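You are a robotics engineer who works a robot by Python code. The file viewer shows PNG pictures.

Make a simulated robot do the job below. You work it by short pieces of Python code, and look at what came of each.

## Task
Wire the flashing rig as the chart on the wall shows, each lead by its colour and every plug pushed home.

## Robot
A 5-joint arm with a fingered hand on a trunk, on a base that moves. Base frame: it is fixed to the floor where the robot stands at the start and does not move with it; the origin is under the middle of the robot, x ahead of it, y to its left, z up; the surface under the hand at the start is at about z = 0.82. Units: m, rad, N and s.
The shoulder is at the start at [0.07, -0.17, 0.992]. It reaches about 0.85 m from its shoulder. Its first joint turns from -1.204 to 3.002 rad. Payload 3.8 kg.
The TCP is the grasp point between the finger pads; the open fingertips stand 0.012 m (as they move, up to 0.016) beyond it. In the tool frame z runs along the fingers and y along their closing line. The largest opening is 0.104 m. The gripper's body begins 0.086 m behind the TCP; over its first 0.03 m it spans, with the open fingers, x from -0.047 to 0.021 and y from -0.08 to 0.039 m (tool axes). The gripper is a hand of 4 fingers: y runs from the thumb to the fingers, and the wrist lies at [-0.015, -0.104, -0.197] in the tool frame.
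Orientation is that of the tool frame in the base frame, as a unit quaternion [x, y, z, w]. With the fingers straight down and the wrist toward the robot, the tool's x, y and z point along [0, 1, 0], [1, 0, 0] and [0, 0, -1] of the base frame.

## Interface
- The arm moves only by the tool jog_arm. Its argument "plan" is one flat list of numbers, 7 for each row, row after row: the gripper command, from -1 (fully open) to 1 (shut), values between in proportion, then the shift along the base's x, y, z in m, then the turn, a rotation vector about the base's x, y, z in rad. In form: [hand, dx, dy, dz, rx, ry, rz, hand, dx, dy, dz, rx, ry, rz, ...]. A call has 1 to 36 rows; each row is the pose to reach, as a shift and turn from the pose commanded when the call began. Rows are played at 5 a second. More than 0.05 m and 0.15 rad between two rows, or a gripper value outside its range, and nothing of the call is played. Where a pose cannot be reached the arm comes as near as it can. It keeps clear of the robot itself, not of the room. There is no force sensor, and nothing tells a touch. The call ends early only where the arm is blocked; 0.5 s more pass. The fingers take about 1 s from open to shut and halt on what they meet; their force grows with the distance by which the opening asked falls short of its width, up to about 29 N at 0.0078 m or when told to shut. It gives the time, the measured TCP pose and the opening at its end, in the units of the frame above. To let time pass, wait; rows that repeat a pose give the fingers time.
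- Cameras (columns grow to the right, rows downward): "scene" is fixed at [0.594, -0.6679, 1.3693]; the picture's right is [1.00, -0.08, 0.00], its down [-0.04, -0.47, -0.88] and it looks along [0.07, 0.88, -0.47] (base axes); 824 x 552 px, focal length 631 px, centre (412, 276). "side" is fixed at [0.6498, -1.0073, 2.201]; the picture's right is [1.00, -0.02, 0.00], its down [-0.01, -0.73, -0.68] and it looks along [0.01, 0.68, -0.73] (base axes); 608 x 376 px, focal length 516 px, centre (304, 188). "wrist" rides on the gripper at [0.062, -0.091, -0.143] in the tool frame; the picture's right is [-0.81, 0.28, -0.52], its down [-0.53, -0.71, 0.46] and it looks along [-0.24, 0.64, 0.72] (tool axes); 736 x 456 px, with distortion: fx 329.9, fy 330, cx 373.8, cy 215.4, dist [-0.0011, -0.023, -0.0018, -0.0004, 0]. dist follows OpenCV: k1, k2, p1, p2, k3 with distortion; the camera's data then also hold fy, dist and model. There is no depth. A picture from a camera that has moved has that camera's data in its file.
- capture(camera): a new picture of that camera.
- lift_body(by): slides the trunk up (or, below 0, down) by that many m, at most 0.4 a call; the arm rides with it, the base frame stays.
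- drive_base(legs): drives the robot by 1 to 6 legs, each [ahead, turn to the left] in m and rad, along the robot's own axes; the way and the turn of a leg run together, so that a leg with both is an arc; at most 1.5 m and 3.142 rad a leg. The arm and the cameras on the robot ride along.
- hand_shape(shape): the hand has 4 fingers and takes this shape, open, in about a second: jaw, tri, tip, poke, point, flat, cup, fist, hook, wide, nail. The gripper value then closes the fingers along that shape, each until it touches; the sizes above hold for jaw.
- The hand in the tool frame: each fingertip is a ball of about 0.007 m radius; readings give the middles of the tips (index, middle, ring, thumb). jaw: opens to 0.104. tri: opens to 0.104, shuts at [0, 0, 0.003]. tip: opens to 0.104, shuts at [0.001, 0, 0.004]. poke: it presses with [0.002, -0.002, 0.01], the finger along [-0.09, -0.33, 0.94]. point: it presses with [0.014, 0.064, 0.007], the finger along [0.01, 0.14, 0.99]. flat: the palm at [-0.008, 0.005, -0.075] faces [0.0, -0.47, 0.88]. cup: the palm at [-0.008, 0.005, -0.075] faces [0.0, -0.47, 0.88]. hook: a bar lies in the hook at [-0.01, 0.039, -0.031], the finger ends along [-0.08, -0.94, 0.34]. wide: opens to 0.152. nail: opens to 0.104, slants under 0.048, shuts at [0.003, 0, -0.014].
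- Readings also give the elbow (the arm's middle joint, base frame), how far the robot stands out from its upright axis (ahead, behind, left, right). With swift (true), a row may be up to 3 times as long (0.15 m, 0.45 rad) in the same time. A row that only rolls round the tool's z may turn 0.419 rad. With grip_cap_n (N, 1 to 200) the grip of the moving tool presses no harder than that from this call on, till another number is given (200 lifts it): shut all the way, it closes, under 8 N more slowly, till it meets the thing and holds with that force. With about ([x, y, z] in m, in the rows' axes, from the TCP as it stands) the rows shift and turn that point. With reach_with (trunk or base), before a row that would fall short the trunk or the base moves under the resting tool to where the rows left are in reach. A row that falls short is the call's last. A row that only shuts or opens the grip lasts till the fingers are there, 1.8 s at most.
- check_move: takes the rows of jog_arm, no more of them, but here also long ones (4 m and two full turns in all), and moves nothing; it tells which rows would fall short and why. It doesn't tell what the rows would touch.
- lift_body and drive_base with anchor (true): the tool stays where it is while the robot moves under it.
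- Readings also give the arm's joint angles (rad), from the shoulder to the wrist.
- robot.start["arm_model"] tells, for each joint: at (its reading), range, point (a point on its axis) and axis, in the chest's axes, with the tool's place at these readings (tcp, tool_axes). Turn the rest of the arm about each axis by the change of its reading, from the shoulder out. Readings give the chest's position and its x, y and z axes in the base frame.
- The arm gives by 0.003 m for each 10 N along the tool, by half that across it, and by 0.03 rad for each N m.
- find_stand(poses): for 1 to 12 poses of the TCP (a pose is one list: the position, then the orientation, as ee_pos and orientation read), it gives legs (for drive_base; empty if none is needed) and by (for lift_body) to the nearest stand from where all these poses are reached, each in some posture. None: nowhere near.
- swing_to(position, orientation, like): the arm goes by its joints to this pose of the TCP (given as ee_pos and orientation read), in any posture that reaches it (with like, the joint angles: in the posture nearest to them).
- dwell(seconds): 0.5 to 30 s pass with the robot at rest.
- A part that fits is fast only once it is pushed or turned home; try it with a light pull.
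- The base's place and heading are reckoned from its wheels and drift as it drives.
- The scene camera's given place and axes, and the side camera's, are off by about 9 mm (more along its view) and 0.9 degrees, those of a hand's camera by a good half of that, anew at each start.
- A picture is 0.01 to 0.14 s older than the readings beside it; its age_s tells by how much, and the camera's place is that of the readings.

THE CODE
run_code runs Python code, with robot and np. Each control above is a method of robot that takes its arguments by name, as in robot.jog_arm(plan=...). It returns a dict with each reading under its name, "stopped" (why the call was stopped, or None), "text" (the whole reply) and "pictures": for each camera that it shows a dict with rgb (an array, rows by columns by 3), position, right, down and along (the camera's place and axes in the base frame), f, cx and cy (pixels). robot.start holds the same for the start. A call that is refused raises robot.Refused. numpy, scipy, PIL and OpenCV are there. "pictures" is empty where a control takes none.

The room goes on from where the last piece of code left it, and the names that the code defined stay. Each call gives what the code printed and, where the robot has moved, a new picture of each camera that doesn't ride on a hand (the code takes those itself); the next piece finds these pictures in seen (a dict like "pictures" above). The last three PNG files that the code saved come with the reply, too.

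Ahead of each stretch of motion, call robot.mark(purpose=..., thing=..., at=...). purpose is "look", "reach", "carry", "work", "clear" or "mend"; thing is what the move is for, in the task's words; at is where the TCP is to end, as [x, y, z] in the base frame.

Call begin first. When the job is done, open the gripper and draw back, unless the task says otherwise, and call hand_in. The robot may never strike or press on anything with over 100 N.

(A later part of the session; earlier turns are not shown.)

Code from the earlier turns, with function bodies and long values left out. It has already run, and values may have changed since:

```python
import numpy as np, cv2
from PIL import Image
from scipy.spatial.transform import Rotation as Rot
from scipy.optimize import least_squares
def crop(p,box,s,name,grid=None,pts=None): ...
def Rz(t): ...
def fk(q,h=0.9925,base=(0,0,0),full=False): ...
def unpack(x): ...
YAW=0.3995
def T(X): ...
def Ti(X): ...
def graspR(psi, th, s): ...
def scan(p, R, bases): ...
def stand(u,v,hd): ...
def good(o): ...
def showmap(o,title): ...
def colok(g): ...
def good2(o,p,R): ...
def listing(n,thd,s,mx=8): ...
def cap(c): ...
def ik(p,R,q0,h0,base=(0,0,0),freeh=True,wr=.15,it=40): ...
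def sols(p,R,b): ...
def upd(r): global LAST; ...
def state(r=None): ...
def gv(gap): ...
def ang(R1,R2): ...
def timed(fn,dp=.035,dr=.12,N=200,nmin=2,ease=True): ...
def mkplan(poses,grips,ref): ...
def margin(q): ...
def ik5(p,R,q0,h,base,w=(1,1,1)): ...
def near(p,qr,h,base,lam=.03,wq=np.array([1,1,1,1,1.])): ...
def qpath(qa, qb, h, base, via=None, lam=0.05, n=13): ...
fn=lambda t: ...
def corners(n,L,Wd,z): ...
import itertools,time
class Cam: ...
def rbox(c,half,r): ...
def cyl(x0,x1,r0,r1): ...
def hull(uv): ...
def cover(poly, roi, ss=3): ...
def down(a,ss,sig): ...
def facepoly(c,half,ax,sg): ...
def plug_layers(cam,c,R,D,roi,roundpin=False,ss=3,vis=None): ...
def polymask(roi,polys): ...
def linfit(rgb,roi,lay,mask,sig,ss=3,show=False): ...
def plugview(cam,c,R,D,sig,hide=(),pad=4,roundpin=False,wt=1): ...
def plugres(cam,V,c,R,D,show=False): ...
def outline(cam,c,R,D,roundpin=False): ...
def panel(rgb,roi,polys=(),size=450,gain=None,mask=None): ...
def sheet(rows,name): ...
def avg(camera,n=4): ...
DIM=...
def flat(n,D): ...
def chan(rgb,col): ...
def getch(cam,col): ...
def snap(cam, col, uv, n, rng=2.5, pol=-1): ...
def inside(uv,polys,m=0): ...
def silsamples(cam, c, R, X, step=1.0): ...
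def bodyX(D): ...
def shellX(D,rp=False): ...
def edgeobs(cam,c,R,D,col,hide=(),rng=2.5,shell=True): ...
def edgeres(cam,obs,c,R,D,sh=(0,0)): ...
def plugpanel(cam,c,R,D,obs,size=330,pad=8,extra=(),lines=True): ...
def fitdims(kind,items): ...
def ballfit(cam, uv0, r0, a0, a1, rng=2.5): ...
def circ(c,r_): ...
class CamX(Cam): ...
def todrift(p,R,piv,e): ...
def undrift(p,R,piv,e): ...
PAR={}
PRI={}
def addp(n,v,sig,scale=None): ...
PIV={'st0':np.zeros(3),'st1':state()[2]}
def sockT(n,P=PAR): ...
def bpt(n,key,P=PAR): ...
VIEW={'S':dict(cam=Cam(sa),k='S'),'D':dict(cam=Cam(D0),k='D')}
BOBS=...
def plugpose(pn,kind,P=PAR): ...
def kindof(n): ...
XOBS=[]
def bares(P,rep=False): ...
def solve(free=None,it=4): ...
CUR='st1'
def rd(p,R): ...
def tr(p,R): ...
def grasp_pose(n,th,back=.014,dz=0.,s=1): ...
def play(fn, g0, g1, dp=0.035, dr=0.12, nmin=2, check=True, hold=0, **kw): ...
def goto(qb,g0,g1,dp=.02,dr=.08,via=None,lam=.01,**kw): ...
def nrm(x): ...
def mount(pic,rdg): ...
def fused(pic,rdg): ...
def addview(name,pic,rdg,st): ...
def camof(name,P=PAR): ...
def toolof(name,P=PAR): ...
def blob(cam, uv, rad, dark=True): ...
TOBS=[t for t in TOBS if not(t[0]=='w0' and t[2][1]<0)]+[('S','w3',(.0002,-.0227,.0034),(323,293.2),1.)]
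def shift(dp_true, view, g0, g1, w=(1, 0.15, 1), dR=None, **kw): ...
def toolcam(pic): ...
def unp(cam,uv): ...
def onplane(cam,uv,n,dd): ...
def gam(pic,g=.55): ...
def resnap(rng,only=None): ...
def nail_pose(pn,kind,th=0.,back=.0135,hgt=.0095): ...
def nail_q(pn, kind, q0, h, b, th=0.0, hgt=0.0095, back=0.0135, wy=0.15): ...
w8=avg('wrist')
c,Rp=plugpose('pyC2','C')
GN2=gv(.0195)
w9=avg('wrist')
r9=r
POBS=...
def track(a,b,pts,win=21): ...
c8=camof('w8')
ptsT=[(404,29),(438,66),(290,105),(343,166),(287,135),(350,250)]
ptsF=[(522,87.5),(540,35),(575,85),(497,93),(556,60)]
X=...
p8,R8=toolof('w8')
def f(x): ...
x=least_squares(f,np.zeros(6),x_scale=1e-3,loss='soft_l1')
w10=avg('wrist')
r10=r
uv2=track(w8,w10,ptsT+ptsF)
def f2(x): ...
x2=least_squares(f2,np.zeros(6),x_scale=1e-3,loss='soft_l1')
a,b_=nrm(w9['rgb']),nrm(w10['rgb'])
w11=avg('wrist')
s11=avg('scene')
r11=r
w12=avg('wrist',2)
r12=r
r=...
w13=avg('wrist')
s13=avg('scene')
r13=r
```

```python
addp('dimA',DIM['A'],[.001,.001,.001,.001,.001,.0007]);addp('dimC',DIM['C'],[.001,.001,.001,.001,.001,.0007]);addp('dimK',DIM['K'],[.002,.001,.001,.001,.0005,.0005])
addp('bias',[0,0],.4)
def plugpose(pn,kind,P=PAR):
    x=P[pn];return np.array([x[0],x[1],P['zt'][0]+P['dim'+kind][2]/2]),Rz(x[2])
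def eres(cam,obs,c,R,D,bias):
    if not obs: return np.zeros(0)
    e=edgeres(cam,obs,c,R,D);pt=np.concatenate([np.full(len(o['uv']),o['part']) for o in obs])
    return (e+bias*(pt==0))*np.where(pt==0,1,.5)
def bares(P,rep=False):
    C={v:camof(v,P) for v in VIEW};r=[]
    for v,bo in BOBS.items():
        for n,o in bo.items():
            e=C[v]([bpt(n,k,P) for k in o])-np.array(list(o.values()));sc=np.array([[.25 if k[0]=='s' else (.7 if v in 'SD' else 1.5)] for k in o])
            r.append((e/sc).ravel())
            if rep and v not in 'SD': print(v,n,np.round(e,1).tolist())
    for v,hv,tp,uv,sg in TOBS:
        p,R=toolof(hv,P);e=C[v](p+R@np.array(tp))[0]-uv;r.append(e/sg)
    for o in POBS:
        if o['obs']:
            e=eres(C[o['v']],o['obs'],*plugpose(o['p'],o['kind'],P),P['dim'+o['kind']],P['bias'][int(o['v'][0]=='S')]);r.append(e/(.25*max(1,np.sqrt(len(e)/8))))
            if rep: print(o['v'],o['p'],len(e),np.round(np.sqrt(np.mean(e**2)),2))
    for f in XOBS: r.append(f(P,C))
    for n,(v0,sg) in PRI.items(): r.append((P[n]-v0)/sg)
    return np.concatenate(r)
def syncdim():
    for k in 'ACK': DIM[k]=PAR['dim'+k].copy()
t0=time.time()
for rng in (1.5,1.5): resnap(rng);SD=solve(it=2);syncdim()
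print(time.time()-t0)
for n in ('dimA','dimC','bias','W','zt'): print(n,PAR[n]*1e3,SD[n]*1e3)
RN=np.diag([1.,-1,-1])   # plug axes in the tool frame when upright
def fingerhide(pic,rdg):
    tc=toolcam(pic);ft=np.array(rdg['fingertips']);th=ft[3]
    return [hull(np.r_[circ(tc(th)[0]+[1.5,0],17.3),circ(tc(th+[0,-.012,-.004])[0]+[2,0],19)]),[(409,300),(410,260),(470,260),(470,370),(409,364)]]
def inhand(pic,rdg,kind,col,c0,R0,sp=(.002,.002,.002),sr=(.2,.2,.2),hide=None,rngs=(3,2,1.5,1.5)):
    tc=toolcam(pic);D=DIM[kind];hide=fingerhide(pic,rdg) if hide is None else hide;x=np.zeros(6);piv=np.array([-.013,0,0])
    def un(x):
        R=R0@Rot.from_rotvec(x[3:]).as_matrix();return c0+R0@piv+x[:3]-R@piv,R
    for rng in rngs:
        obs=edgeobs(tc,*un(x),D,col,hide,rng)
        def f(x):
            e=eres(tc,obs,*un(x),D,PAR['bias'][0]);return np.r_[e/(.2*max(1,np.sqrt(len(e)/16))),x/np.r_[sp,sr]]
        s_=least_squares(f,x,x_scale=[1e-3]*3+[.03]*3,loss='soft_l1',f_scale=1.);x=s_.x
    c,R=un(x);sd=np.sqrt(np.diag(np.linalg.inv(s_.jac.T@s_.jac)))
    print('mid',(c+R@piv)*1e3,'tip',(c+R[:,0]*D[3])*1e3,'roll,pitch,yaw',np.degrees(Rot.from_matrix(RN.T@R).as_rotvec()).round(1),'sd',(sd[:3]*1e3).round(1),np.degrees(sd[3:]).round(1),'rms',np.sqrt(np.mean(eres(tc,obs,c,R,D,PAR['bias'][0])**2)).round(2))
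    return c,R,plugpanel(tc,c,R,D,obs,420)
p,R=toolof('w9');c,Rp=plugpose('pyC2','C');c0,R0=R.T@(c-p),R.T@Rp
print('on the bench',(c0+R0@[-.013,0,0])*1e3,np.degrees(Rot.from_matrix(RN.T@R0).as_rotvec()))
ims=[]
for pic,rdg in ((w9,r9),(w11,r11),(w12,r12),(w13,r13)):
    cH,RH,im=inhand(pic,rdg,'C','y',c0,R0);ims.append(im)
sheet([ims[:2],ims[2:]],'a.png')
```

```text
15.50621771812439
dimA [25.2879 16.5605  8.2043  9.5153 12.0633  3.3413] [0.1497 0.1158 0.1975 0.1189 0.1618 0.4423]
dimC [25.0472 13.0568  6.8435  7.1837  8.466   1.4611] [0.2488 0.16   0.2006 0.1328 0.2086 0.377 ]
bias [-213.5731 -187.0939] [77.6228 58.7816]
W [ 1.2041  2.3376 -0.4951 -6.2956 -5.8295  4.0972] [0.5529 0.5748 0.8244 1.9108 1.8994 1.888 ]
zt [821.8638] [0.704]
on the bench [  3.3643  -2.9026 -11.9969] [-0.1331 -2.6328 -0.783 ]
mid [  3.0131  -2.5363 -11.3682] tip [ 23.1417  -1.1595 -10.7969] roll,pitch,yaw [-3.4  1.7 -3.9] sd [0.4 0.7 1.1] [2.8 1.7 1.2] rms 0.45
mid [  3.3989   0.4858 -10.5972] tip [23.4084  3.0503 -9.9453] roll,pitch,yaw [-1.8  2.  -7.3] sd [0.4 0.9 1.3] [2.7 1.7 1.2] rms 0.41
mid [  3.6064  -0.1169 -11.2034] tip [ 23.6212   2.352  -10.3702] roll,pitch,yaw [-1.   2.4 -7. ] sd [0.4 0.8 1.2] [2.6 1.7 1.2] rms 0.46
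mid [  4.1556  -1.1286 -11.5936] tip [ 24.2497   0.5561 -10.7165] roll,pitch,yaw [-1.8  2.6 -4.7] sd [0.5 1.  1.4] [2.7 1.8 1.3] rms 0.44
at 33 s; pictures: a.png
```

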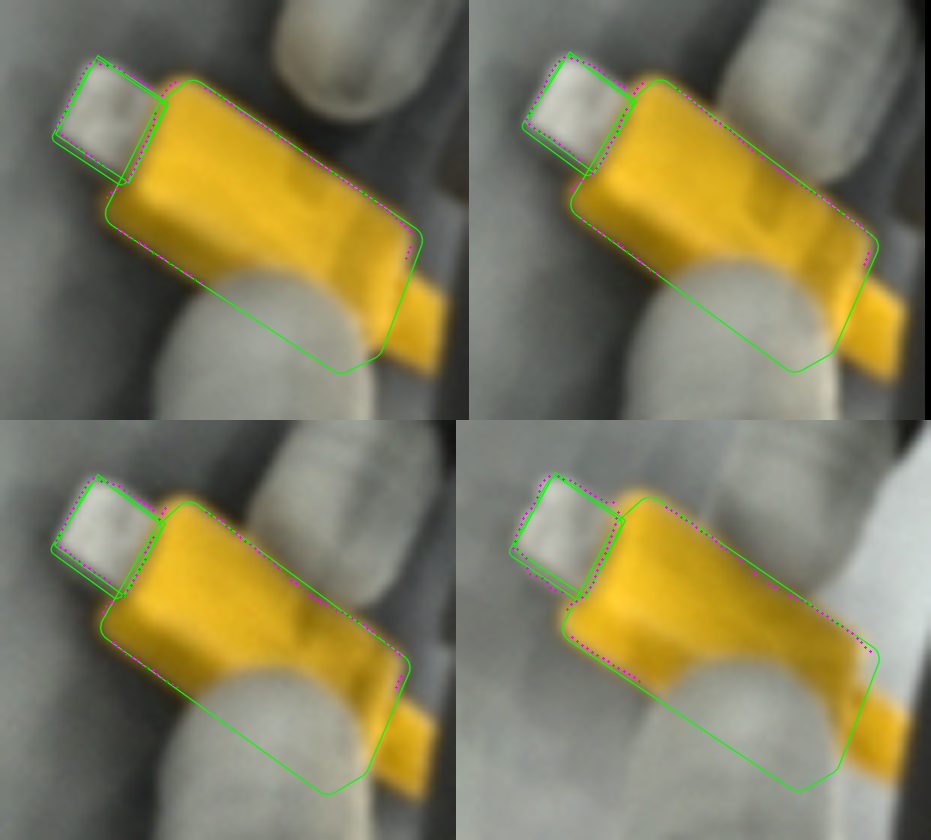

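```python
def sharp(pic,sig=1.1,k=.004):
    # Wiener deblur
    x=pic['rgb'].astype(float);H,W_=x.shape[:2];fy=np.fft.fftfreq(H)[:,None];fx=np.fft.rfftfreq(W_)[None];G_=np.exp(-2*np.pi**2*sig**2*(fx**2+fy**2));F=G_*(1+k)/(G_**2+k)
    y=np.stack([np.fft.irfft2(np.fft.rfft2(x[...,i])*F,(H,W_)) for i in range(3)],-1);return np.clip(y,0,255).astype(np.uint8)
w13=avg('wrist',16)
roi=np.array([338,226,410,290])
sheet([[panel(sharp(w9,k=.01),roi,[],640),panel(sharp(w12,k=.02),roi,[],640)],[panel(sharp(w13),roi,[],640),panel(sharp(w13)[...,[0,0,0]],roi,[],640)]],'a.png')
print(robot.capture(camera='wrist')['text'])
```

```text
taken
at 33 s; pictures: a.png
```

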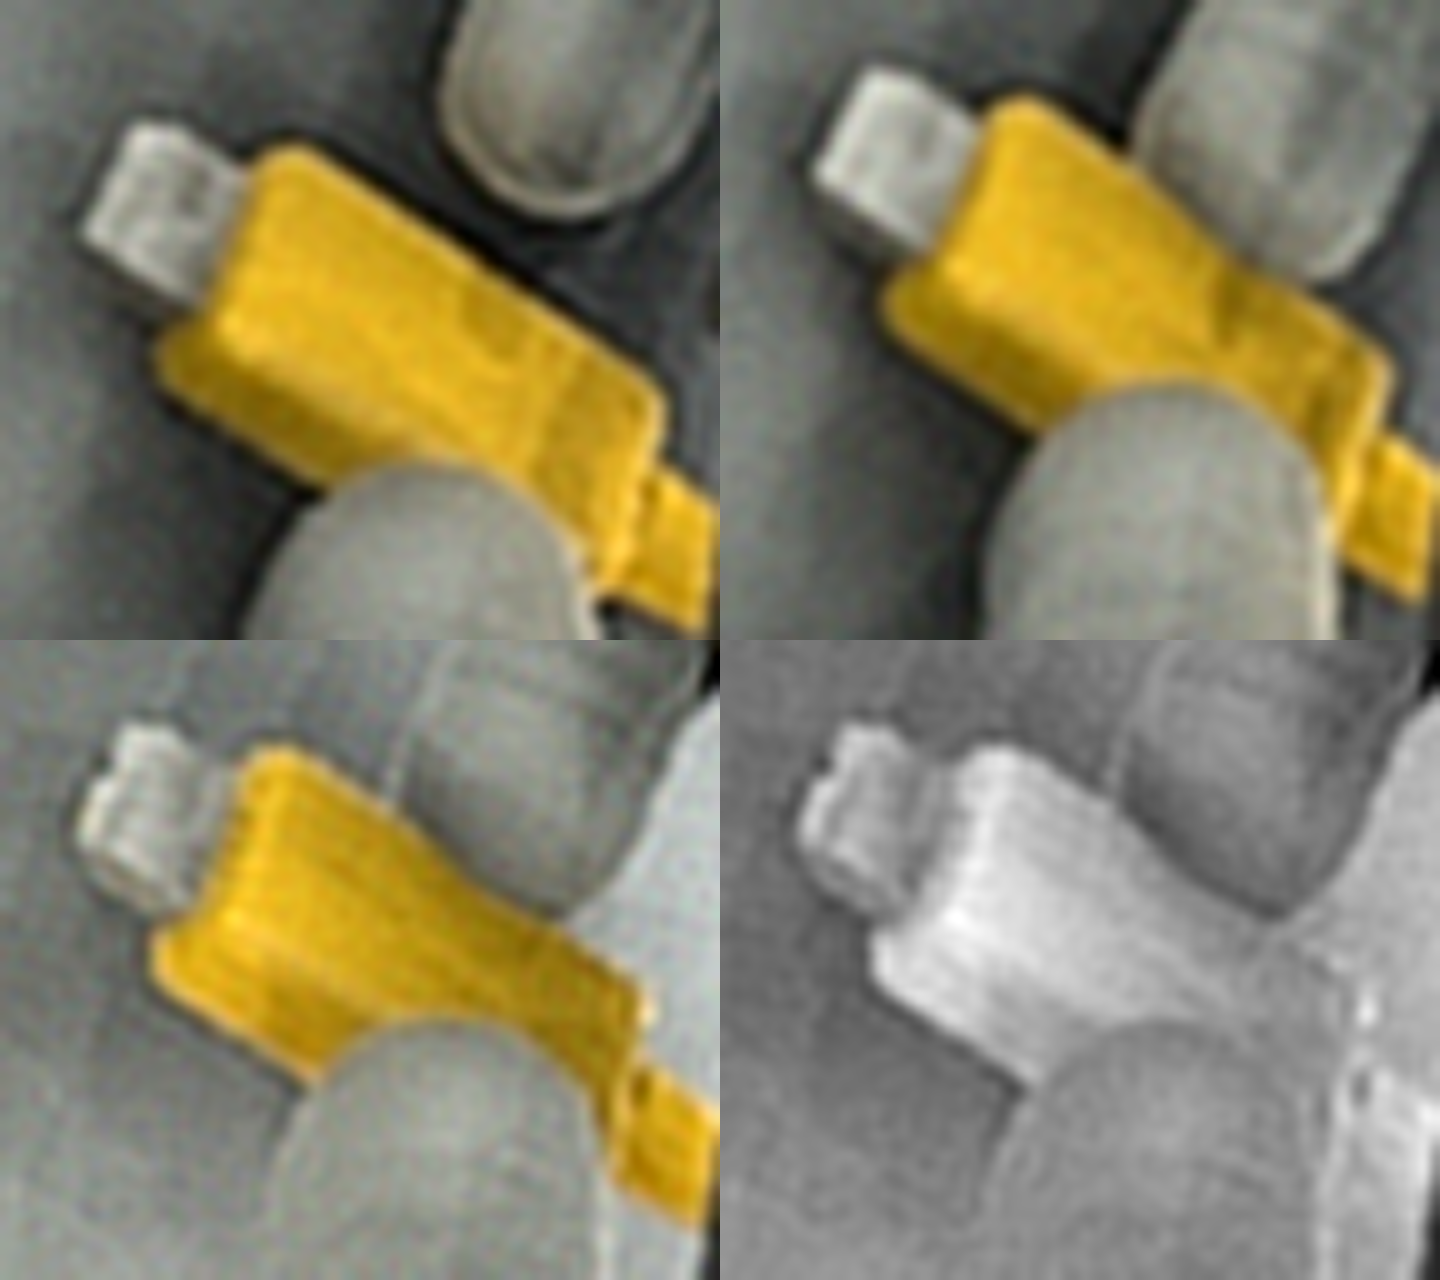

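```python
RB=.0012
def partX(part,D,rp):
    L,Wd,H,l,w,h=D
    if part==0: return bodyX(D)
    if part==1: return shellX(D,rp)
    if part==2: return np.array([[0,-w/2+.0017,h/2],[0,w/2-.0017,h/2]])
    if part==3: return np.array([[-.002,Wd/2-.0003,H/2-.0003],[-L+.002,Wd/2-.0003,H/2-.0003]])
def edgeobs(cam,c,R,D,col,hide=(),rng=2.5,shell=True,crease=False):
    rp=col=='k';obs=[];eye=R.T@(cam.o-c);P=lambda X: cam(c+X@R.T)
    bh=hull(P(bodyX(D)));rel=hull(P(cyl(-D[0]+.001,-D[0]-.02,.0034,.0034)))
    sh=hull(P(cyl(0,D[3],D[4]/2,D[4]/2) if rp else rbox(np.array([D[3]/2,0,0]),[D[3]/2,D[4]/2,max(D[5],.0026)/2],.0005)))
    front=eye[0]>.005
    parts=[0]+([1] if shell else [])+([2] if shell and front and not rp else [])+([3] if crease else [])
    for part in parts:
        X=partX(part,D,rp)
        if part<2:
            i0,i1,t,n,ln=silsamples(cam,c,R,X);uv=P(X[i0]*(1-t)+X[i1]*t)
            k=~inside(uv,hide,1.5)&(ln>2.5)&(t[:,0]*ln>.7)&((1-t[:,0])*ln>.7)
            if part==0: k&=~inside(uv,[rel]+([sh] if front or rp else []),1.2)
            else: k&=~inside(uv,[bh],2.)
            if part==1 and not rp: k&=(t[:,0]*ln>2)&((1-t[:,0])*ln>2)
        else:
            e=P(X);ln=np.linalg.norm(e[1]-e[0]);t=np.linspace(0,1,int(ln))[:,None];i0=np.zeros(len(t),int);i1=i0+1;uv=P(X[i0]*(1-t)+X[i1]*t)
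            nn=np.array([e[1,1]-e[0,1],e[0,0]-e[1,0]])/ln;o_=P(X[:1]+([.002,0,0] if part==2 else [0,.002,-.002]))[0]-e[0];nn*=np.sign(nn@o_);n=np.tile(nn,(len(t),1));k=~inside(uv,hide,2.5)
        if k.sum()==0: continue
        off,st=snap(cam,'l' if part in (1,3) else col,uv[k],n[k],rng,0 if part==1 else -1)
        g=st>(max(2 if part!=3 else 1,.2*np.percentile(st,80)))
        if g.sum(): obs.append(dict(part=part,rp=rp,i0=i0[k][g],i1=i1[k][g],t=t[k][g],n=n[k][g],uv=(uv[k]+n[k]*off[:,None])[g]))
    return obs
def edgeres(cam,obs,c,R,D,sh=(0,0)):
    out=[]
    for o in obs:
        X=partX(o['part'],D,o['rp'])
        out.append(((cam(c+(X[o['i0']]*(1-o['t'])+X[o['i1']]*o['t'])@R.T)+sh-o['uv'])*o['n']).sum(1))
    return np.concatenate(out) if out else np.zeros(0)
def eres(cam,obs,c,R,D,bias):
    if not obs: return np.zeros(0)
    e=edgeres(cam,obs,c,R,D);pt=np.concatenate([np.full(len(o['uv']),o['part']) for o in obs])
    return (e+bias*((pt==0)|(pt==2)))*np.array([1,.5,1,.4])[pt]
def deb(pic,k=.015):
    p=dict(pic);p['rgb']=sharp(pic,k=k);return p
for v,V in VIEW.items():
    if V['k']=='W' and not V.get('deb'): V['cam'].rgb=sharp({'rgb':V['cam'].rgb},k=.02 if v not in ('w0','w1') else .04);V['cam'].ch={};V['deb']=True
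_addview=addview
def addview(name,pic,rdg,st): _addview(name,deb(pic),rdg,st);VIEW[name]['deb']=True
PAR['dimC'][:]=[.025,.0125,.0072,.007,.0084,.0026];PAR['dimA'][:]=[.0255,.0165,.0085,.0095,.012,.0045];syncdim()
PRI['dimC']=(PAR['dimC'].copy(),np.array([1,1,1,1,.3,.2])*1e-3);PRI['dimA']=(PAR['dimA'].copy(),np.array([1,1,1,1,.3,.3])*1e-3)
for rng in (2,1.5,1.2): resnap(rng);SD=solve(it=2);syncdim()
for n in ('dimA','dimC','bias','W','zt','nw8','nw9'): print(n,PAR[n]*1e3,SD[n]*1e3)
bares(PAR,True)
L_=[o for o in POBS if o['v'] in ('w3','w8','w9')]
sheet([[plugpanel(camof(o['v']),*plugpose(o['p'],o['kind']),DIM[o['kind']],o['obs'],430) for o in L_[i::2]] for i in (0,1)],'a.png')
```

```text
dimA [25.3343 16.6098  8.4546  9.4523 12.069   4.2746] [0.1448 0.1165 0.2008 0.1165 0.1495 0.2611]
dimC [25.4668 12.8324  7.2888  6.8789  8.4838  2.5096] [0.2202 0.1574 0.203  0.1396 0.1818 0.1822]
bias [-290.0626 -245.74  ] [75.9293 57.6975]
W [ 1.1326  2.3898  0.3214 -6.5043 -5.5796  3.8734] [0.5506 0.5722 0.8185 1.9087 1.8992 1.8829]
zt [821.2922] [0.7032]
nw8 [ 0.4532 -0.1925 -0.0797 -0.2343  0.3262  2.3613] [0.3357 0.294  0.369  1.3658 1.2802 1.0144]
nw9 [ 0.0197 -0.2429 -0.1709 -0.0653 -0.1983  1.7783] [0.369  0.3135 0.3794 1.3731 1.2971 1.0886]
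w0 pr [[-0.2, 0.3], [0.2, 0.8], [-1.0, -0.2], [0.1, -0.0], [-0.1, -0.0], [-0.1, -0.1]]
w0 d1 [[0.0, 1.6], [-1.7, 1.7], [-0.4, 0.4], [-1.0, -0.0], [-0.2, -0.2], [-0.8, 0.3], [0.1, -0.2]]
w0 d2 [[0.9, 0.6], [-1.2, 1.7], [-0.7, 0.3], [-1.3, 0.0], [0.0, 0.2], [-0.3, 0.8], [0.2, -0.1]]
w0 d3 [[0.8, 0.4], [-0.8, 0.8], [-1.1, 0.4], [-0.8, 0.7], [0.3, 0.1], [-0.8, 1.0], [0.0, -0.3]]
w2 sup [[-0.5, -0.3], [-0.2, 0.4], [-0.2, -0.6], [-1.3, -1.2], [-0.8, 0.3], [0.1, 0.1]]
w2 pr [[-1.4, 1.0], [0.1, -1.9]]
w3 sup [[0.1, 0.5], [-1.3, 0.5], [-1.8, 1.8]]
w3 pr [[-0.1, 0.1], [0.1, -0.2], [-0.1, -1.2], [0.9, 0.4]]
w4 sup [[0.2, -0.0]]
w4 pr [[0.0, 0.0], [-0.0, 0.0]]
w6 sup [[0.2, 0.0], [-1.1, 0.7], [-0.6, -0.2], [-0.5, -0.1], [-0.8, -0.1]]
w8 sup [[-0.0, -0.0], [-1.7, -0.4], [0.4, 0.3], [-1.4, -0.1], [-1.1, -1.9]]
w9 sup [[-0.1, -0.1]]
S pyA 26 0.08
S pyC 20 0.05
S pbA 33 0.07
S pbC 27 0.06
S prA 41 0.11
S prC 41 0.1
w2 pyA 154 0.13
w2 pyC 44 0.19
w1 prA 51 0.12
w1 prC 48 0.09
w0 prA 26 0.14
w0 prC 26 0.09
w3 pyC 101 0.17
w3 pyA 197 0.21
w4 pyC 89 0.18
w4 pyA 200 0.25
w6 pyC2 75 0.15
S6 pyC2 22 0.07
w8 pyC2 99 0.15
w8 pyA 178 0.23
w9 pyC2 99 0.15
w9 pyA2 187 0.2
at 33 s; pictures: a.png
```

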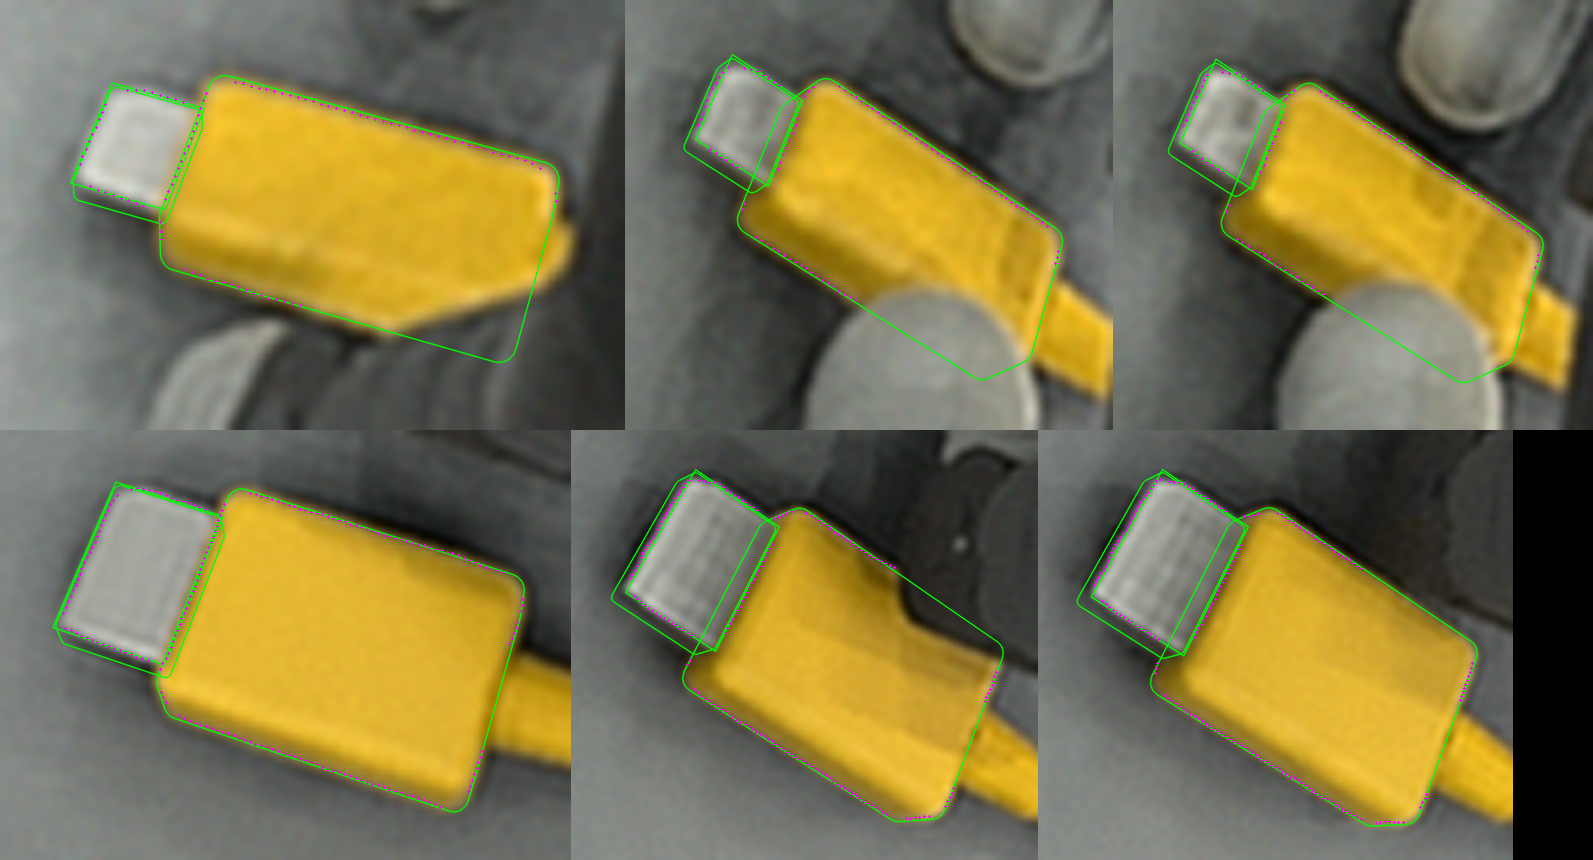

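```python
def fingerhide(pic,rdg):
    tc=toolcam(pic);ft=np.array(rdg['fingertips']);th=ft[3];ix=ft[0]
    return [hull(np.r_[circ(tc(th)[0]+[1.5,0],17.3),circ(tc(th+[0,-.012,-.004])[0]+[2,0],19)]),[(409,300),(410,260),(470,260),(470,370),(409,364)],circ(tc(ix)[0]+[.5,0],12)]
def inhand(pic,rdg,kind,col,c0,R0,sp=(.002,.002,.002),sr=(.2,.2,.2),hide=None,rngs=(3,2,1.5,1.2,1.2),crease=False,k=.01):
    tc=toolcam(deb(pic,k));D=DIM[kind];hide=fingerhide(pic,rdg) if hide is None else hide;x=np.zeros(6);piv=np.array([-.013,0,0])
    def un(x):
        R=R0@Rot.from_rotvec(x[3:]).as_matrix();return c0+R0@piv+x[:3]-R@piv,R
    for rng in rngs:
        obs=edgeobs(tc,*un(x),D,col,hide,rng,crease=crease)
        def f(x):
            e=eres(tc,obs,*un(x),D,PAR['bias'][0]);return np.r_[e/(.17*max(1,np.sqrt(len(e)/16))),x/np.r_[sp,sr]]
        s_=least_squares(f,x,x_scale=[1e-3]*3+[.03]*3,loss='soft_l1',f_scale=.7);x=s_.x
    c,R=un(x);sd=np.sqrt(np.diag(np.linalg.inv(s_.jac.T@s_.jac)))
    print('mid',((c+R@piv)*1e3).round(2),'tip',((c+R[:,0]*D[3])*1e3).round(2),'roll,pitch,yaw',np.degrees(Rot.from_matrix(RN.T@R).as_rotvec()).round(1),'sd',(sd[:3]*1e3).round(1),np.degrees(sd[3:]).round(1),'rms',np.sqrt(np.mean(eres(tc,obs,c,R,D,PAR['bias'][0])**2)).round(2))
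    return c,R,plugpanel(tc,c,R,D,obs,420)
p,R=toolof('w9');c,Rp=plugpose('pyC2','C');c0,R0=R.T@(c-p),R.T@Rp
print('on the bench',(c0+R0@[-.013,0,0])*1e3,np.degrees(Rot.from_matrix(RN.T@R0).as_rotvec()))
ims=[]
for pic,rdg in ((w9,r9),(w10,r10),(w11,r11),(w12,r12),(w13,r13)):
    cH,RH,im=inhand(pic,rdg,'C','y',c0,R0,sp=(.003,.003,.001));ims.append(im)
sheet([ims[:3],ims[3:]],'a.png')
```

```text
on the bench [  4.0331  -2.6466 -11.6576] [-0.1509 -2.6387 -0.1891]
mid [  4.18  -2.86 -11.96] tip [ 24.04  -2.78 -12.9 ] roll,pitch,yaw [-1.1 -2.7 -0.2] sd [0.3 0.5 0.7] [2.  0.8 0.6] rms 0.15
mid [  5.08  -3.39 -11.73] tip [ 24.93  -3.37 -12.69] roll,pitch,yaw [-1.2 -2.8 -0.1] sd [0.3 0.5 0.7] [1.9 0.9 0.6] rms 0.15
mid [  4.6   -0.19 -11.81] tip [ 24.43   0.95 -12.76] roll,pitch,yaw [-0.3 -2.7 -3.3] sd [0.3 0.5 0.7] [1.8 0.9 0.6] rms 0.18
mid [  5.01  -0.4  -11.76] tip [ 24.8   -0.38 -13.62] roll,pitch,yaw [-21.9  -5.3  -1.1] sd [0.3 0.5 0.7] [2.6 1.3 0.7] rms 0.33
mid [  5.75  -0.63 -11.23] tip [ 25.44  -1.73 -13.72] roll,pitch,yaw [-27.4  -7.8   1.4] sd [0.4 0.6 0.9] [1.8 1.3 0.5] rms 0.27
at 33 s; pictures: a.png
```

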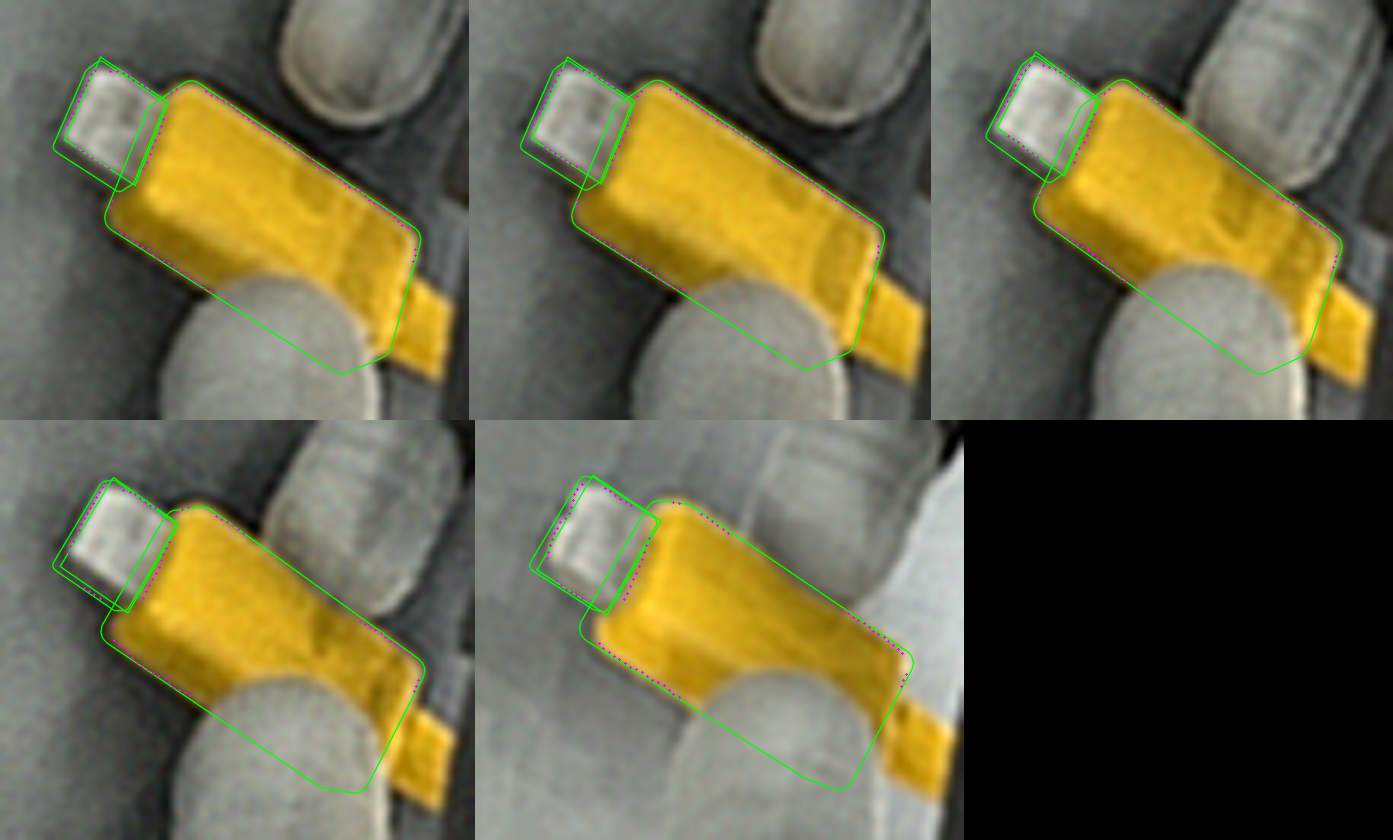

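```python
_eo=edgeobs
def dropnear(obs,D):
    for o in obs:
        if o['part']==1 and not o['rp']:
            X=partX(1,D,False);k=~((X[o['i0'],1]>0)&(X[o['i1'],1]>0))
            for a in ('i0','i1','t','n','uv'): o[a]=o[a][k]
    return obs
def inhand(pic,rdg,kind,col,c0,R0,sp=(.002,.002,.001),sr=(.1,.1,.1),hide=None,rngs=(3,2,1.5,1.2,1.2),crease=True,k=.01,size=420):
    tc=toolcam(deb(pic,k));D=DIM[kind];hide=fingerhide(pic,rdg) if hide is None else hide;x=np.zeros(6);piv=np.array([-.013,0,0])
    def un(x):
        R=R0@Rot.from_rotvec(x[3:]).as_matrix();return c0+R0@piv+x[:3]-R@piv,R
    for rng in rngs:
        obs=dropnear(edgeobs(tc,*un(x),D,col,hide,rng,crease=crease and rng<2.5),D)
        def f(x):
            e=eres(tc,obs,*un(x),D,PAR['bias'][0]);return np.r_[e/(.17*max(1,np.sqrt(len(e)/16))),x/np.r_[sp,sr]]
        s_=least_squares(f,x,x_scale=[1e-3]*3+[.03]*3,loss='soft_l1',f_scale=.7);x=s_.x
    c,R=un(x);sd=np.sqrt(np.diag(np.linalg.inv(s_.jac.T@s_.jac)))
    print('mid',((c+R@piv)*1e3).round(2),'tip',((c+R[:,0]*D[3])*1e3).round(2),'roll,pitch,yaw',np.degrees(Rot.from_matrix(RN.T@R).as_rotvec()).round(1),'sd',(sd[:3]*1e3).round(1),np.degrees(sd[3:]).round(1),'rms',np.sqrt(np.mean(eres(tc,obs,c,R,D,PAR['bias'][0])**2)).round(2))
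    return c,R,plugpanel(tc,c,R,D,obs,size)
ims=[]
c11,R11,im=inhand(w11,r11,'C','y',c0+[0,.003,0],R0,crease=False);ims.append(im)
for pic,rdg in ((w11,r11),(w12,r12),(w13,r13)):
    for cr in (False,True):
        cH,RH,im=inhand(pic,rdg,'C','y',c11,R11,crease=cr,rngs=(2,1.5,1.2,1.2));ims.append(im)
sheet([ims[1::2],ims[2::2]],'a.png')
```

```text
mid [  4.58  -0.15 -11.76] tip [ 24.41   1.02 -12.67] roll,pitch,yaw [-0.  -2.6 -3.4] sd [0.3 0.5 0.7] [2.1 0.8 0.6] rms 0.19
mid [  4.62  -0.23 -11.86] tip [ 24.44   0.94 -12.78] roll,pitch,yaw [ 0.2 -2.7 -3.4] sd [0.3 0.5 0.7] [2.1 0.8 0.6] rms 0.19
mid [  4.38   0.24 -11.18] tip [ 24.2    1.39 -12.09] roll,pitch,yaw [-3.2 -2.5 -3.4] sd [0.3 0.5 0.7] [1.3 0.9 0.7] rms 0.19
mid [  4.92  -0.86 -12.53] tip [ 24.76  -0.09 -13.54] roll,pitch,yaw [ 0.4 -2.9 -2.2] sd [0.3 0.6 0.9] [2.3 0.8 0.6] rms 0.18
mid [  4.75  -0.53 -12.02] tip [ 24.59   0.24 -13.01] roll,pitch,yaw [-1.8 -2.8 -2.2] sd [0.3 0.5 0.7] [1.3 0.9 0.6] rms 0.19
mid [  5.03  -0.37 -11.02] tip [ 24.88  -0.27 -11.97] roll,pitch,yaw [ 5.3 -2.7 -0.2] sd [0.4 0.7 1. ] [2.  0.8 0.6] rms 0.14
mid [  5.05  -0.41 -11.08] tip [ 24.9   -0.32 -12.03] roll,pitch,yaw [ 5.4 -2.8 -0.1] sd [0.3 0.5 0.7] [1.1 0.8 0.6] rms 0.13
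at 33 s; pictures: a.png
```

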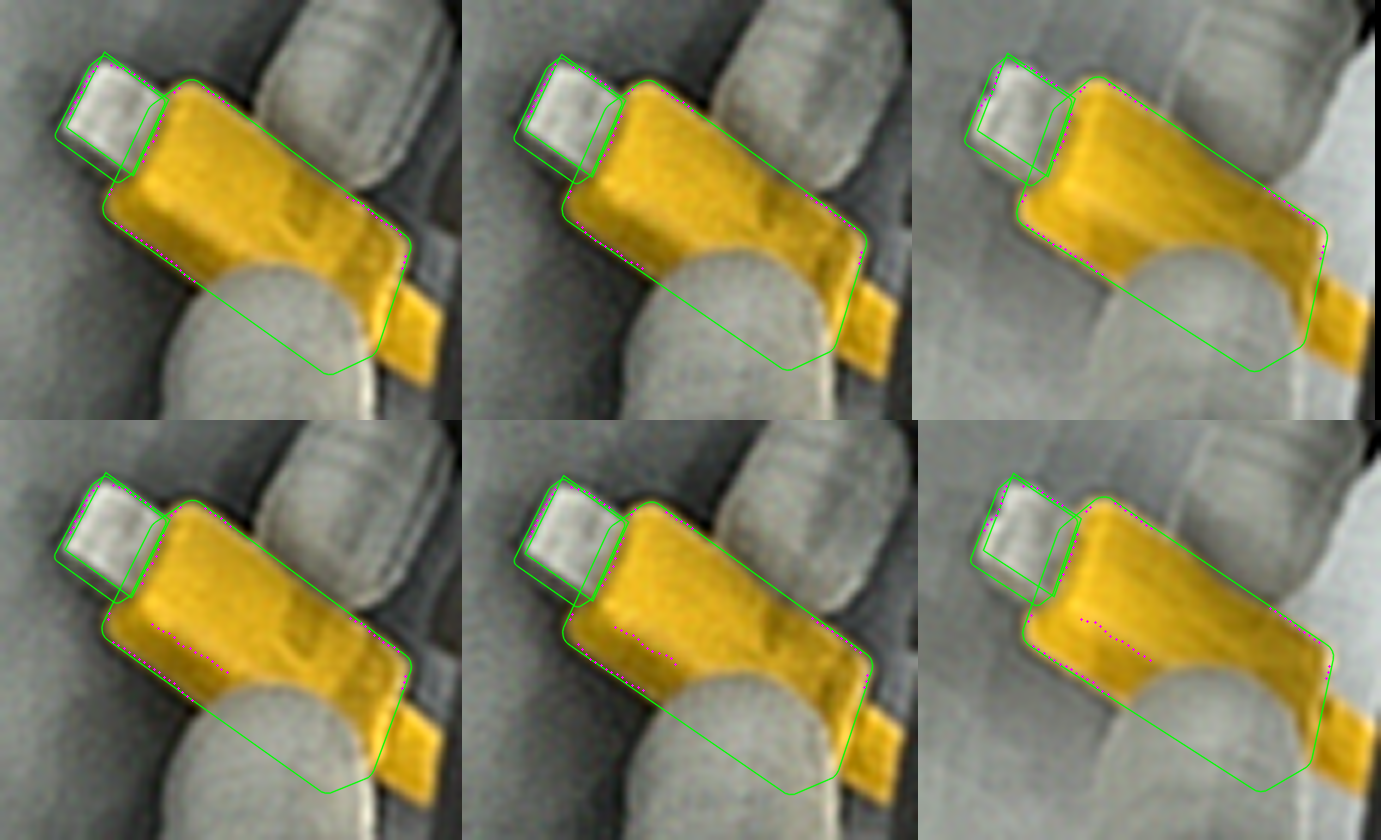

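```python
def RWt(): return Rz(PAR['yaw'][0])
def ins_pose(sock,kind,cH,RH,gap,dv=0,dz=0):
    # true tool pose with the plug's tip `gap` in front of the socket (negative: inside)
    Rt=RWt()@RH.T;X=RWt()@(sockT(sock)+[-gap,dv,dz]);return X-Rt@(cH+RH[:,0]*DIM[kind][3]),Rt
q,h,b=state()
def survey(sock,kind,cH,RH,bs,gaps=(-.009,.005,.04,.09)):
    for bb in bs:
        row=[]
        for g in gaps:
            L=[x for x in sols(*rd(*ins_pose(sock,kind,cH,RH,g)),bb) if x[1][1]<1.5]
            row.append(' / '.join(f'{x[0]:.3f} q4 {x[1][2]:.2f} q6 {x[1][3]:.2f} q7 {x[1][4]:.2f}' for x in L) or '-')
        print(np.round(T(np.r_[bb[:2],0])[:2],3),round(np.degrees(bb[2]-YAW),1),' | '.join(row))
survey('d2','C',cH,RH,[np.r_[b[:2],YAW+np.radians(a)] for a in (32,34,36,38,40,42,44,46)])
for dd_ in (.04,):
    survey('d2','C',cH,RH,[np.r_[b[:2]+dd_*np.array([np.cos(YAW+np.radians(a)),np.sin(YAW+np.radians(a))]),YAW+np.radians(a)] for a in (32,34,36,38,40,42)])
```

```text
[ 0.121 -0.052] 32.0 - | - | - | -
[ 0.121 -0.052] 34.0 - | - | - | 1.325 q4 1.33 q6 -1.88 q7 1.90
[ 0.121 -0.052] 36.0 - | - | 1.289 q4 1.18 q6 -1.86 q7 1.81 | 1.366 q4 1.20 q6 -1.76 q7 1.94
[ 0.121 -0.052] 38.0 - | 1.253 q4 1.09 q6 -1.86 q7 1.75 | 1.335 q4 1.04 q6 -1.72 q7 1.86 | 1.399 q4 1.07 q6 -1.64 q7 1.98
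[ 0.121 -0.052] 40.0 1.267 q4 0.96 q6 -1.78 q7 1.75 | 1.306 q4 0.92 q6 -1.71 q7 1.80 | 1.369 q4 0.90 q6 -1.61 q7 1.90 | 1.426 q4 0.94 q6 -1.54 q7 2.01
[ 0.121 -0.052] 42.0 1.310 q4 0.80 q6 -1.64 q7 1.80 | 1.340 q4 0.78 q6 -1.58 q7 1.84 | 1.396 q4 0.76 q6 -1.50 q7 1.92 | 1.450 q4 0.80 q6 -1.44 q7 2.03
[ 0.121 -0.052] 44.0 1.339 q4 0.66 q6 -1.52 q7 1.82 | 1.365 q4 0.64 q6 -1.48 q7 1.86 | 1.416 q4 0.62 q6 -1.40 q7 1.94 | 1.468 q4 0.66 q6 -1.34 q7 2.04
[ 0.121 -0.052] 46.0 1.358 q4 0.52 q6 -1.42 q7 1.84 | 1.382 q4 0.50 q6 -1.38 q7 1.87 | - | -
[ 0.155 -0.03 ] 32.0 - | - | 1.286 q4 1.34 q6 -1.92 q7 1.81 | 1.353 q4 1.37 q6 -1.83 q7 1.93
[ 0.155 -0.029] 34.0 1.216 q4 1.25 q6 -1.98 q7 1.69 | 1.266 q4 1.21 q6 -1.89 q7 1.76 | 1.334 q4 1.20 q6 -1.78 q7 1.86 | 1.388 q4 1.25 q6 -1.71 q7 1.97
[ 0.154 -0.028] 36.0 1.287 q4 1.07 q6 -1.79 q7 1.77 | 1.318 q4 1.06 q6 -1.73 q7 1.81 | 1.371 q4 1.06 q6 -1.66 q7 1.90 | 1.419 q4 1.12 q6 -1.61 q7 2.00
[ 0.153 -0.027] 38.0 1.329 q4 0.92 q6 -1.65 q7 1.81 | 1.354 q4 0.91 q6 -1.61 q7 1.85 | 1.401 q4 0.92 q6 -1.54 q7 1.93 | 1.445 q4 0.99 q6 -1.50 q7 2.03
[ 0.152 -0.026] 40.0 1.359 q4 0.78 q6 -1.53 q7 1.84 | 1.381 q4 0.77 q6 -1.50 q7 1.88 | 1.424 q4 0.78 q6 -1.44 q7 1.95 | 1.467 q4 0.85 q6 -1.40 q7 2.05
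[ 0.151 -0.025] 42.0 1.381 q4 0.64 q6 -1.43 q7 1.86 | 1.401 q4 0.63 q6 -1.39 q7 1.89 | 1.443 q4 0.64 q6 -1.34 q7 1.97 | -
at 33 s; pictures: none, as the robot has not moved
```

```python
def newstand(name,prev,sig=(.002,.002,.008)):
    # drift carries over from the last stand and grows a little
    global CUR
    b=state()[2];p,_=todrift(np.r_[b[:2],0],np.eye(3),PIV[prev],PAR[prev]);PIV[name]=b
    addp(name,[p[0]-b[0],p[1]-b[1],PAR[prev][2]],sig);CUR=name
r=upd(robot.lift_body(by=.025))
q,h,b=state()
r=upd(robot.drive_base(legs=[[0,float(YAW+np.radians(42.5)-b[2])]]));print(r['text'])
newstand('st2','st1')
w14=avg('wrist',6);r14=r
Image.fromarray(sharp(w14,k=.02)).resize((1472,912),Image.BICUBIC).save('a.png')
cH2,RH2,im=inhand(w14,r14,'C','y',cH,RH,rngs=(2,1.5,1.2,1.2));Image.fromarray(im).save('b.png')
```

```text
t: 35.4
ee_pos: [0.5998, 0.1964, 0.8599]
orientation: [0.47, 0.882, -0.02, 0.034]
finger_gap: 0.0085
shape: nail
fingertips: [[0.0049, 0.0113, -0.0133], [-0.0071, -0.0027, -0.0584], [-0.0251, -0.0047, -0.0662], [0.0039, -0.0137, -0.0144]]
joint angles: [-0.318, 0.543, 0.0, 2.075, 0.0, -1.293, 0.82]
elbow: [0.4508, -0.1388, 1.0498]
trunk travel left (down, up): [-0.788, 0.152]
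robot x, y, heading: [0.1307, 0.0001, 1.144]
stands out: [0.429, 0.272, 0.309, 0.417]
chest position: [0.1317, -0.0015, 1.336]
chest axes: [[0.4176, 0.9086, -0.0001], [-0.9086, 0.4176, 0.0002], [0.0002, 0.0, 1.0]]
mid [ 4.23  1.59 -8.34] tip [24.06  2.7  -9.02] roll,pitch,yaw [ 7.3 -2.2 -3.1] sd [0.4 0.7 1. ] [1.2 0.9 0.8] rms 0.21
at 35 s; pictures: scene, side, a.png, b.png
```

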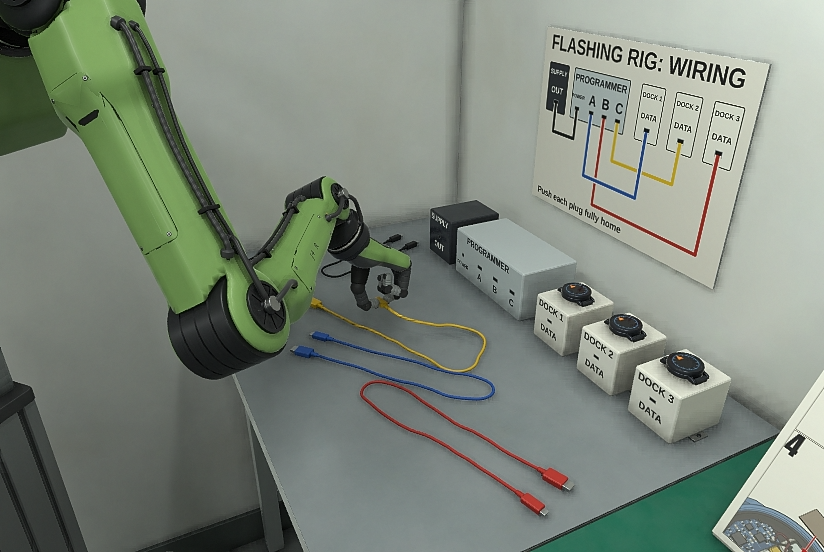

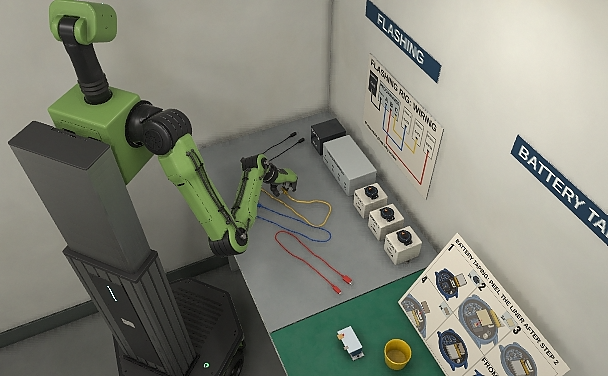

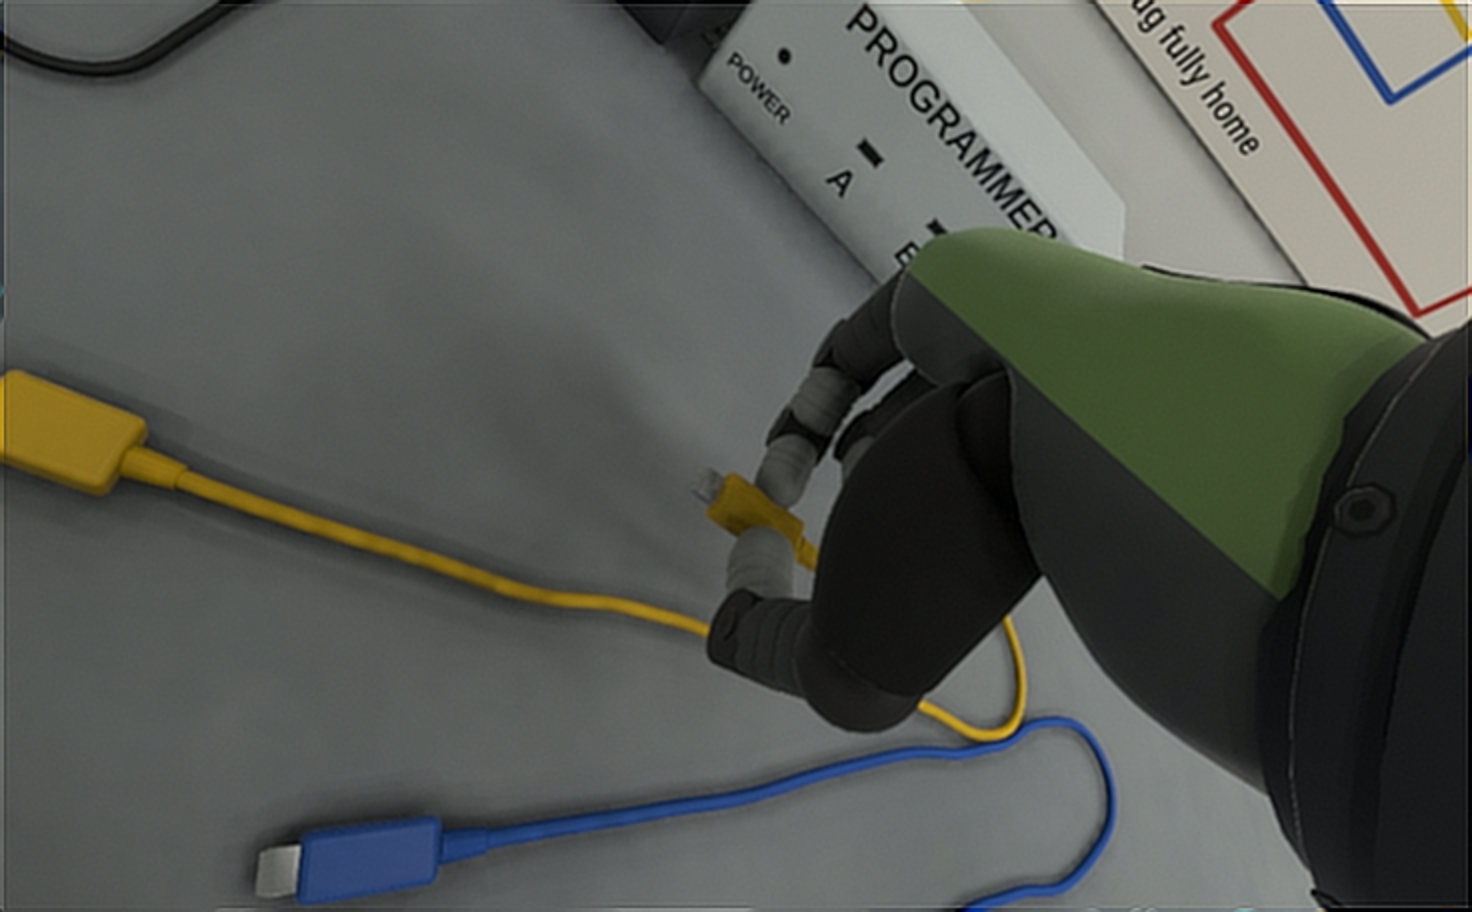

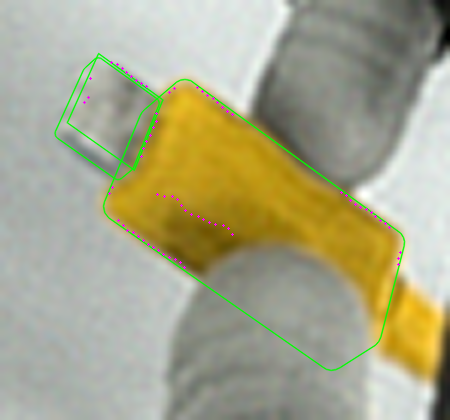

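```python
addview('w14',w14,r14,'st2');c14=camof('w14')
BOBS['w14']={'pr':dict(s0=tuple(blob(c14,(391.5,28),6)),s1=tuple(blob(c14,(434.5,76.5),11)))}
POBS+=[dict(v='w14',p='pbC',kind='C',col='b',hide=[],obs=None)]
solve(['st2','nw14'],3)
for rng in (4,2,1.2): resnap(rng,['w14']);solve(['st2','nw14'],2)
print(PAR['st2'],PAR['nw14'])
def ins_q(sock,kind,cH,RH,gap,q0,dv=0,dz=0,w=(1,1,1),verbose=True):
    # joints that put the TIP in place; what the five joints cannot turn is left over
    q,h,b=state();p,R=rd(*ins_pose(sock,kind,cH,RH,gap,dv,dz));tip=cH+RH[:,0]*DIM[kind][3];X=p+R@tip;qn=q0
    for _ in range(3):
        qn,e,eo=ik5(p,R,qn,h,b,w);p=X-fk(qn,h,b)[1]@tip
    if verbose: print('q',qn,'pos err',round(e,5),'turn left',eo.round(2),'margin',round(margin(qn),2))
    return qn
q,h,b=state()
qn=ins_q('d2','C',cH,RH,.09,[.45,.7,.9,-1.6,1.9]);ins_q('d2','C',cH,RH,.015,qn);ins_q('d2','C',cH,RH,-.007,qn)
pa,pe=fk(q,h,b)[0],fk(qn,h,b)[0]
via=[pa+(pe-pa)*.3+[0,0,.05],pa+(pe-pa)*.7+[0,0,.05]-Ti([.02,0,0])]
sp=qpath(q,qn,h,b,via=via,lam=.03)
for t in np.linspace(0,1,9):
    p,R,P,A=fk(sp(t),h,b,True);print(T(p),sp(t),np.round(np.degrees(np.arctan2(R[1,0],R[0,0])-YAW)),np.round(np.degrees(np.arccos(-R[2,2]))),T(P[2])[2])
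```

```text
[-0.001   0.0002 -0.0012] [-0.      0.0001 -0.0001 -0.0004  0.0005 -0.0005]
q [ 0.026   0.7589  1.2707 -1.8872  2.0247] pos err 1e-05 turn left [-10.17  -0.49   0.11] margin 0.12
q [ 0.3374  0.7639  0.8502 -1.6462  1.8582] pos err 0.0 turn left [-1.98 -0.71  0.37] margin 0.36
q [ 0.4329  0.7677  0.7108 -1.5377  1.8142] pos err 0.0 turn left [ 1.1   0.56 -0.3 ] margin 0.47
[ 0.6283 -0.0525  0.861 ] [-0.318  0.543  2.075 -1.293  0.82 ] 101.0 4.0 1.0506949013144906
[ 0.639  -0.0825  0.876 ] [-0.3144  0.6207  2.098  -1.4263  0.9602] 93.0 7.0 1.0642608015384725
[ 0.6491 -0.1144  0.8863] [-0.2977  0.68    2.0894 -1.5675  1.0992] 82.0 10.0 1.0749901075644388
[ 0.6592 -0.1477  0.8921] [-0.2652  0.719   2.0428 -1.7081  1.2385] 70.0 12.0 1.0817615641155784
[ 0.6695 -0.1817  0.8934] [-0.2151  0.7401  1.9509 -1.8374  1.3805] 55.0 15.0 1.084811928695436
[ 0.6804 -0.2161  0.8902] [-0.1506  0.7492  1.8115 -1.9398  1.5285] 39.0 17.0 1.0858128942600456
[ 0.6966 -0.2469  0.8812] [-0.083   0.7536  1.6372 -1.9671  1.6861] 24.0 17.0 1.086863699705911
[ 0.7086 -0.2805  0.8697] [-0.0231  0.757   1.4515 -1.9622  1.8531] 10.0 17.0 1.0886280174456908
[ 0.7234 -0.3112  0.8536] [ 0.026   0.7589  1.2707 -1.8872  2.0247] -0.0 16.0 1.090547866786156
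at 35 s; pictures: none, as the robot has not moved
```

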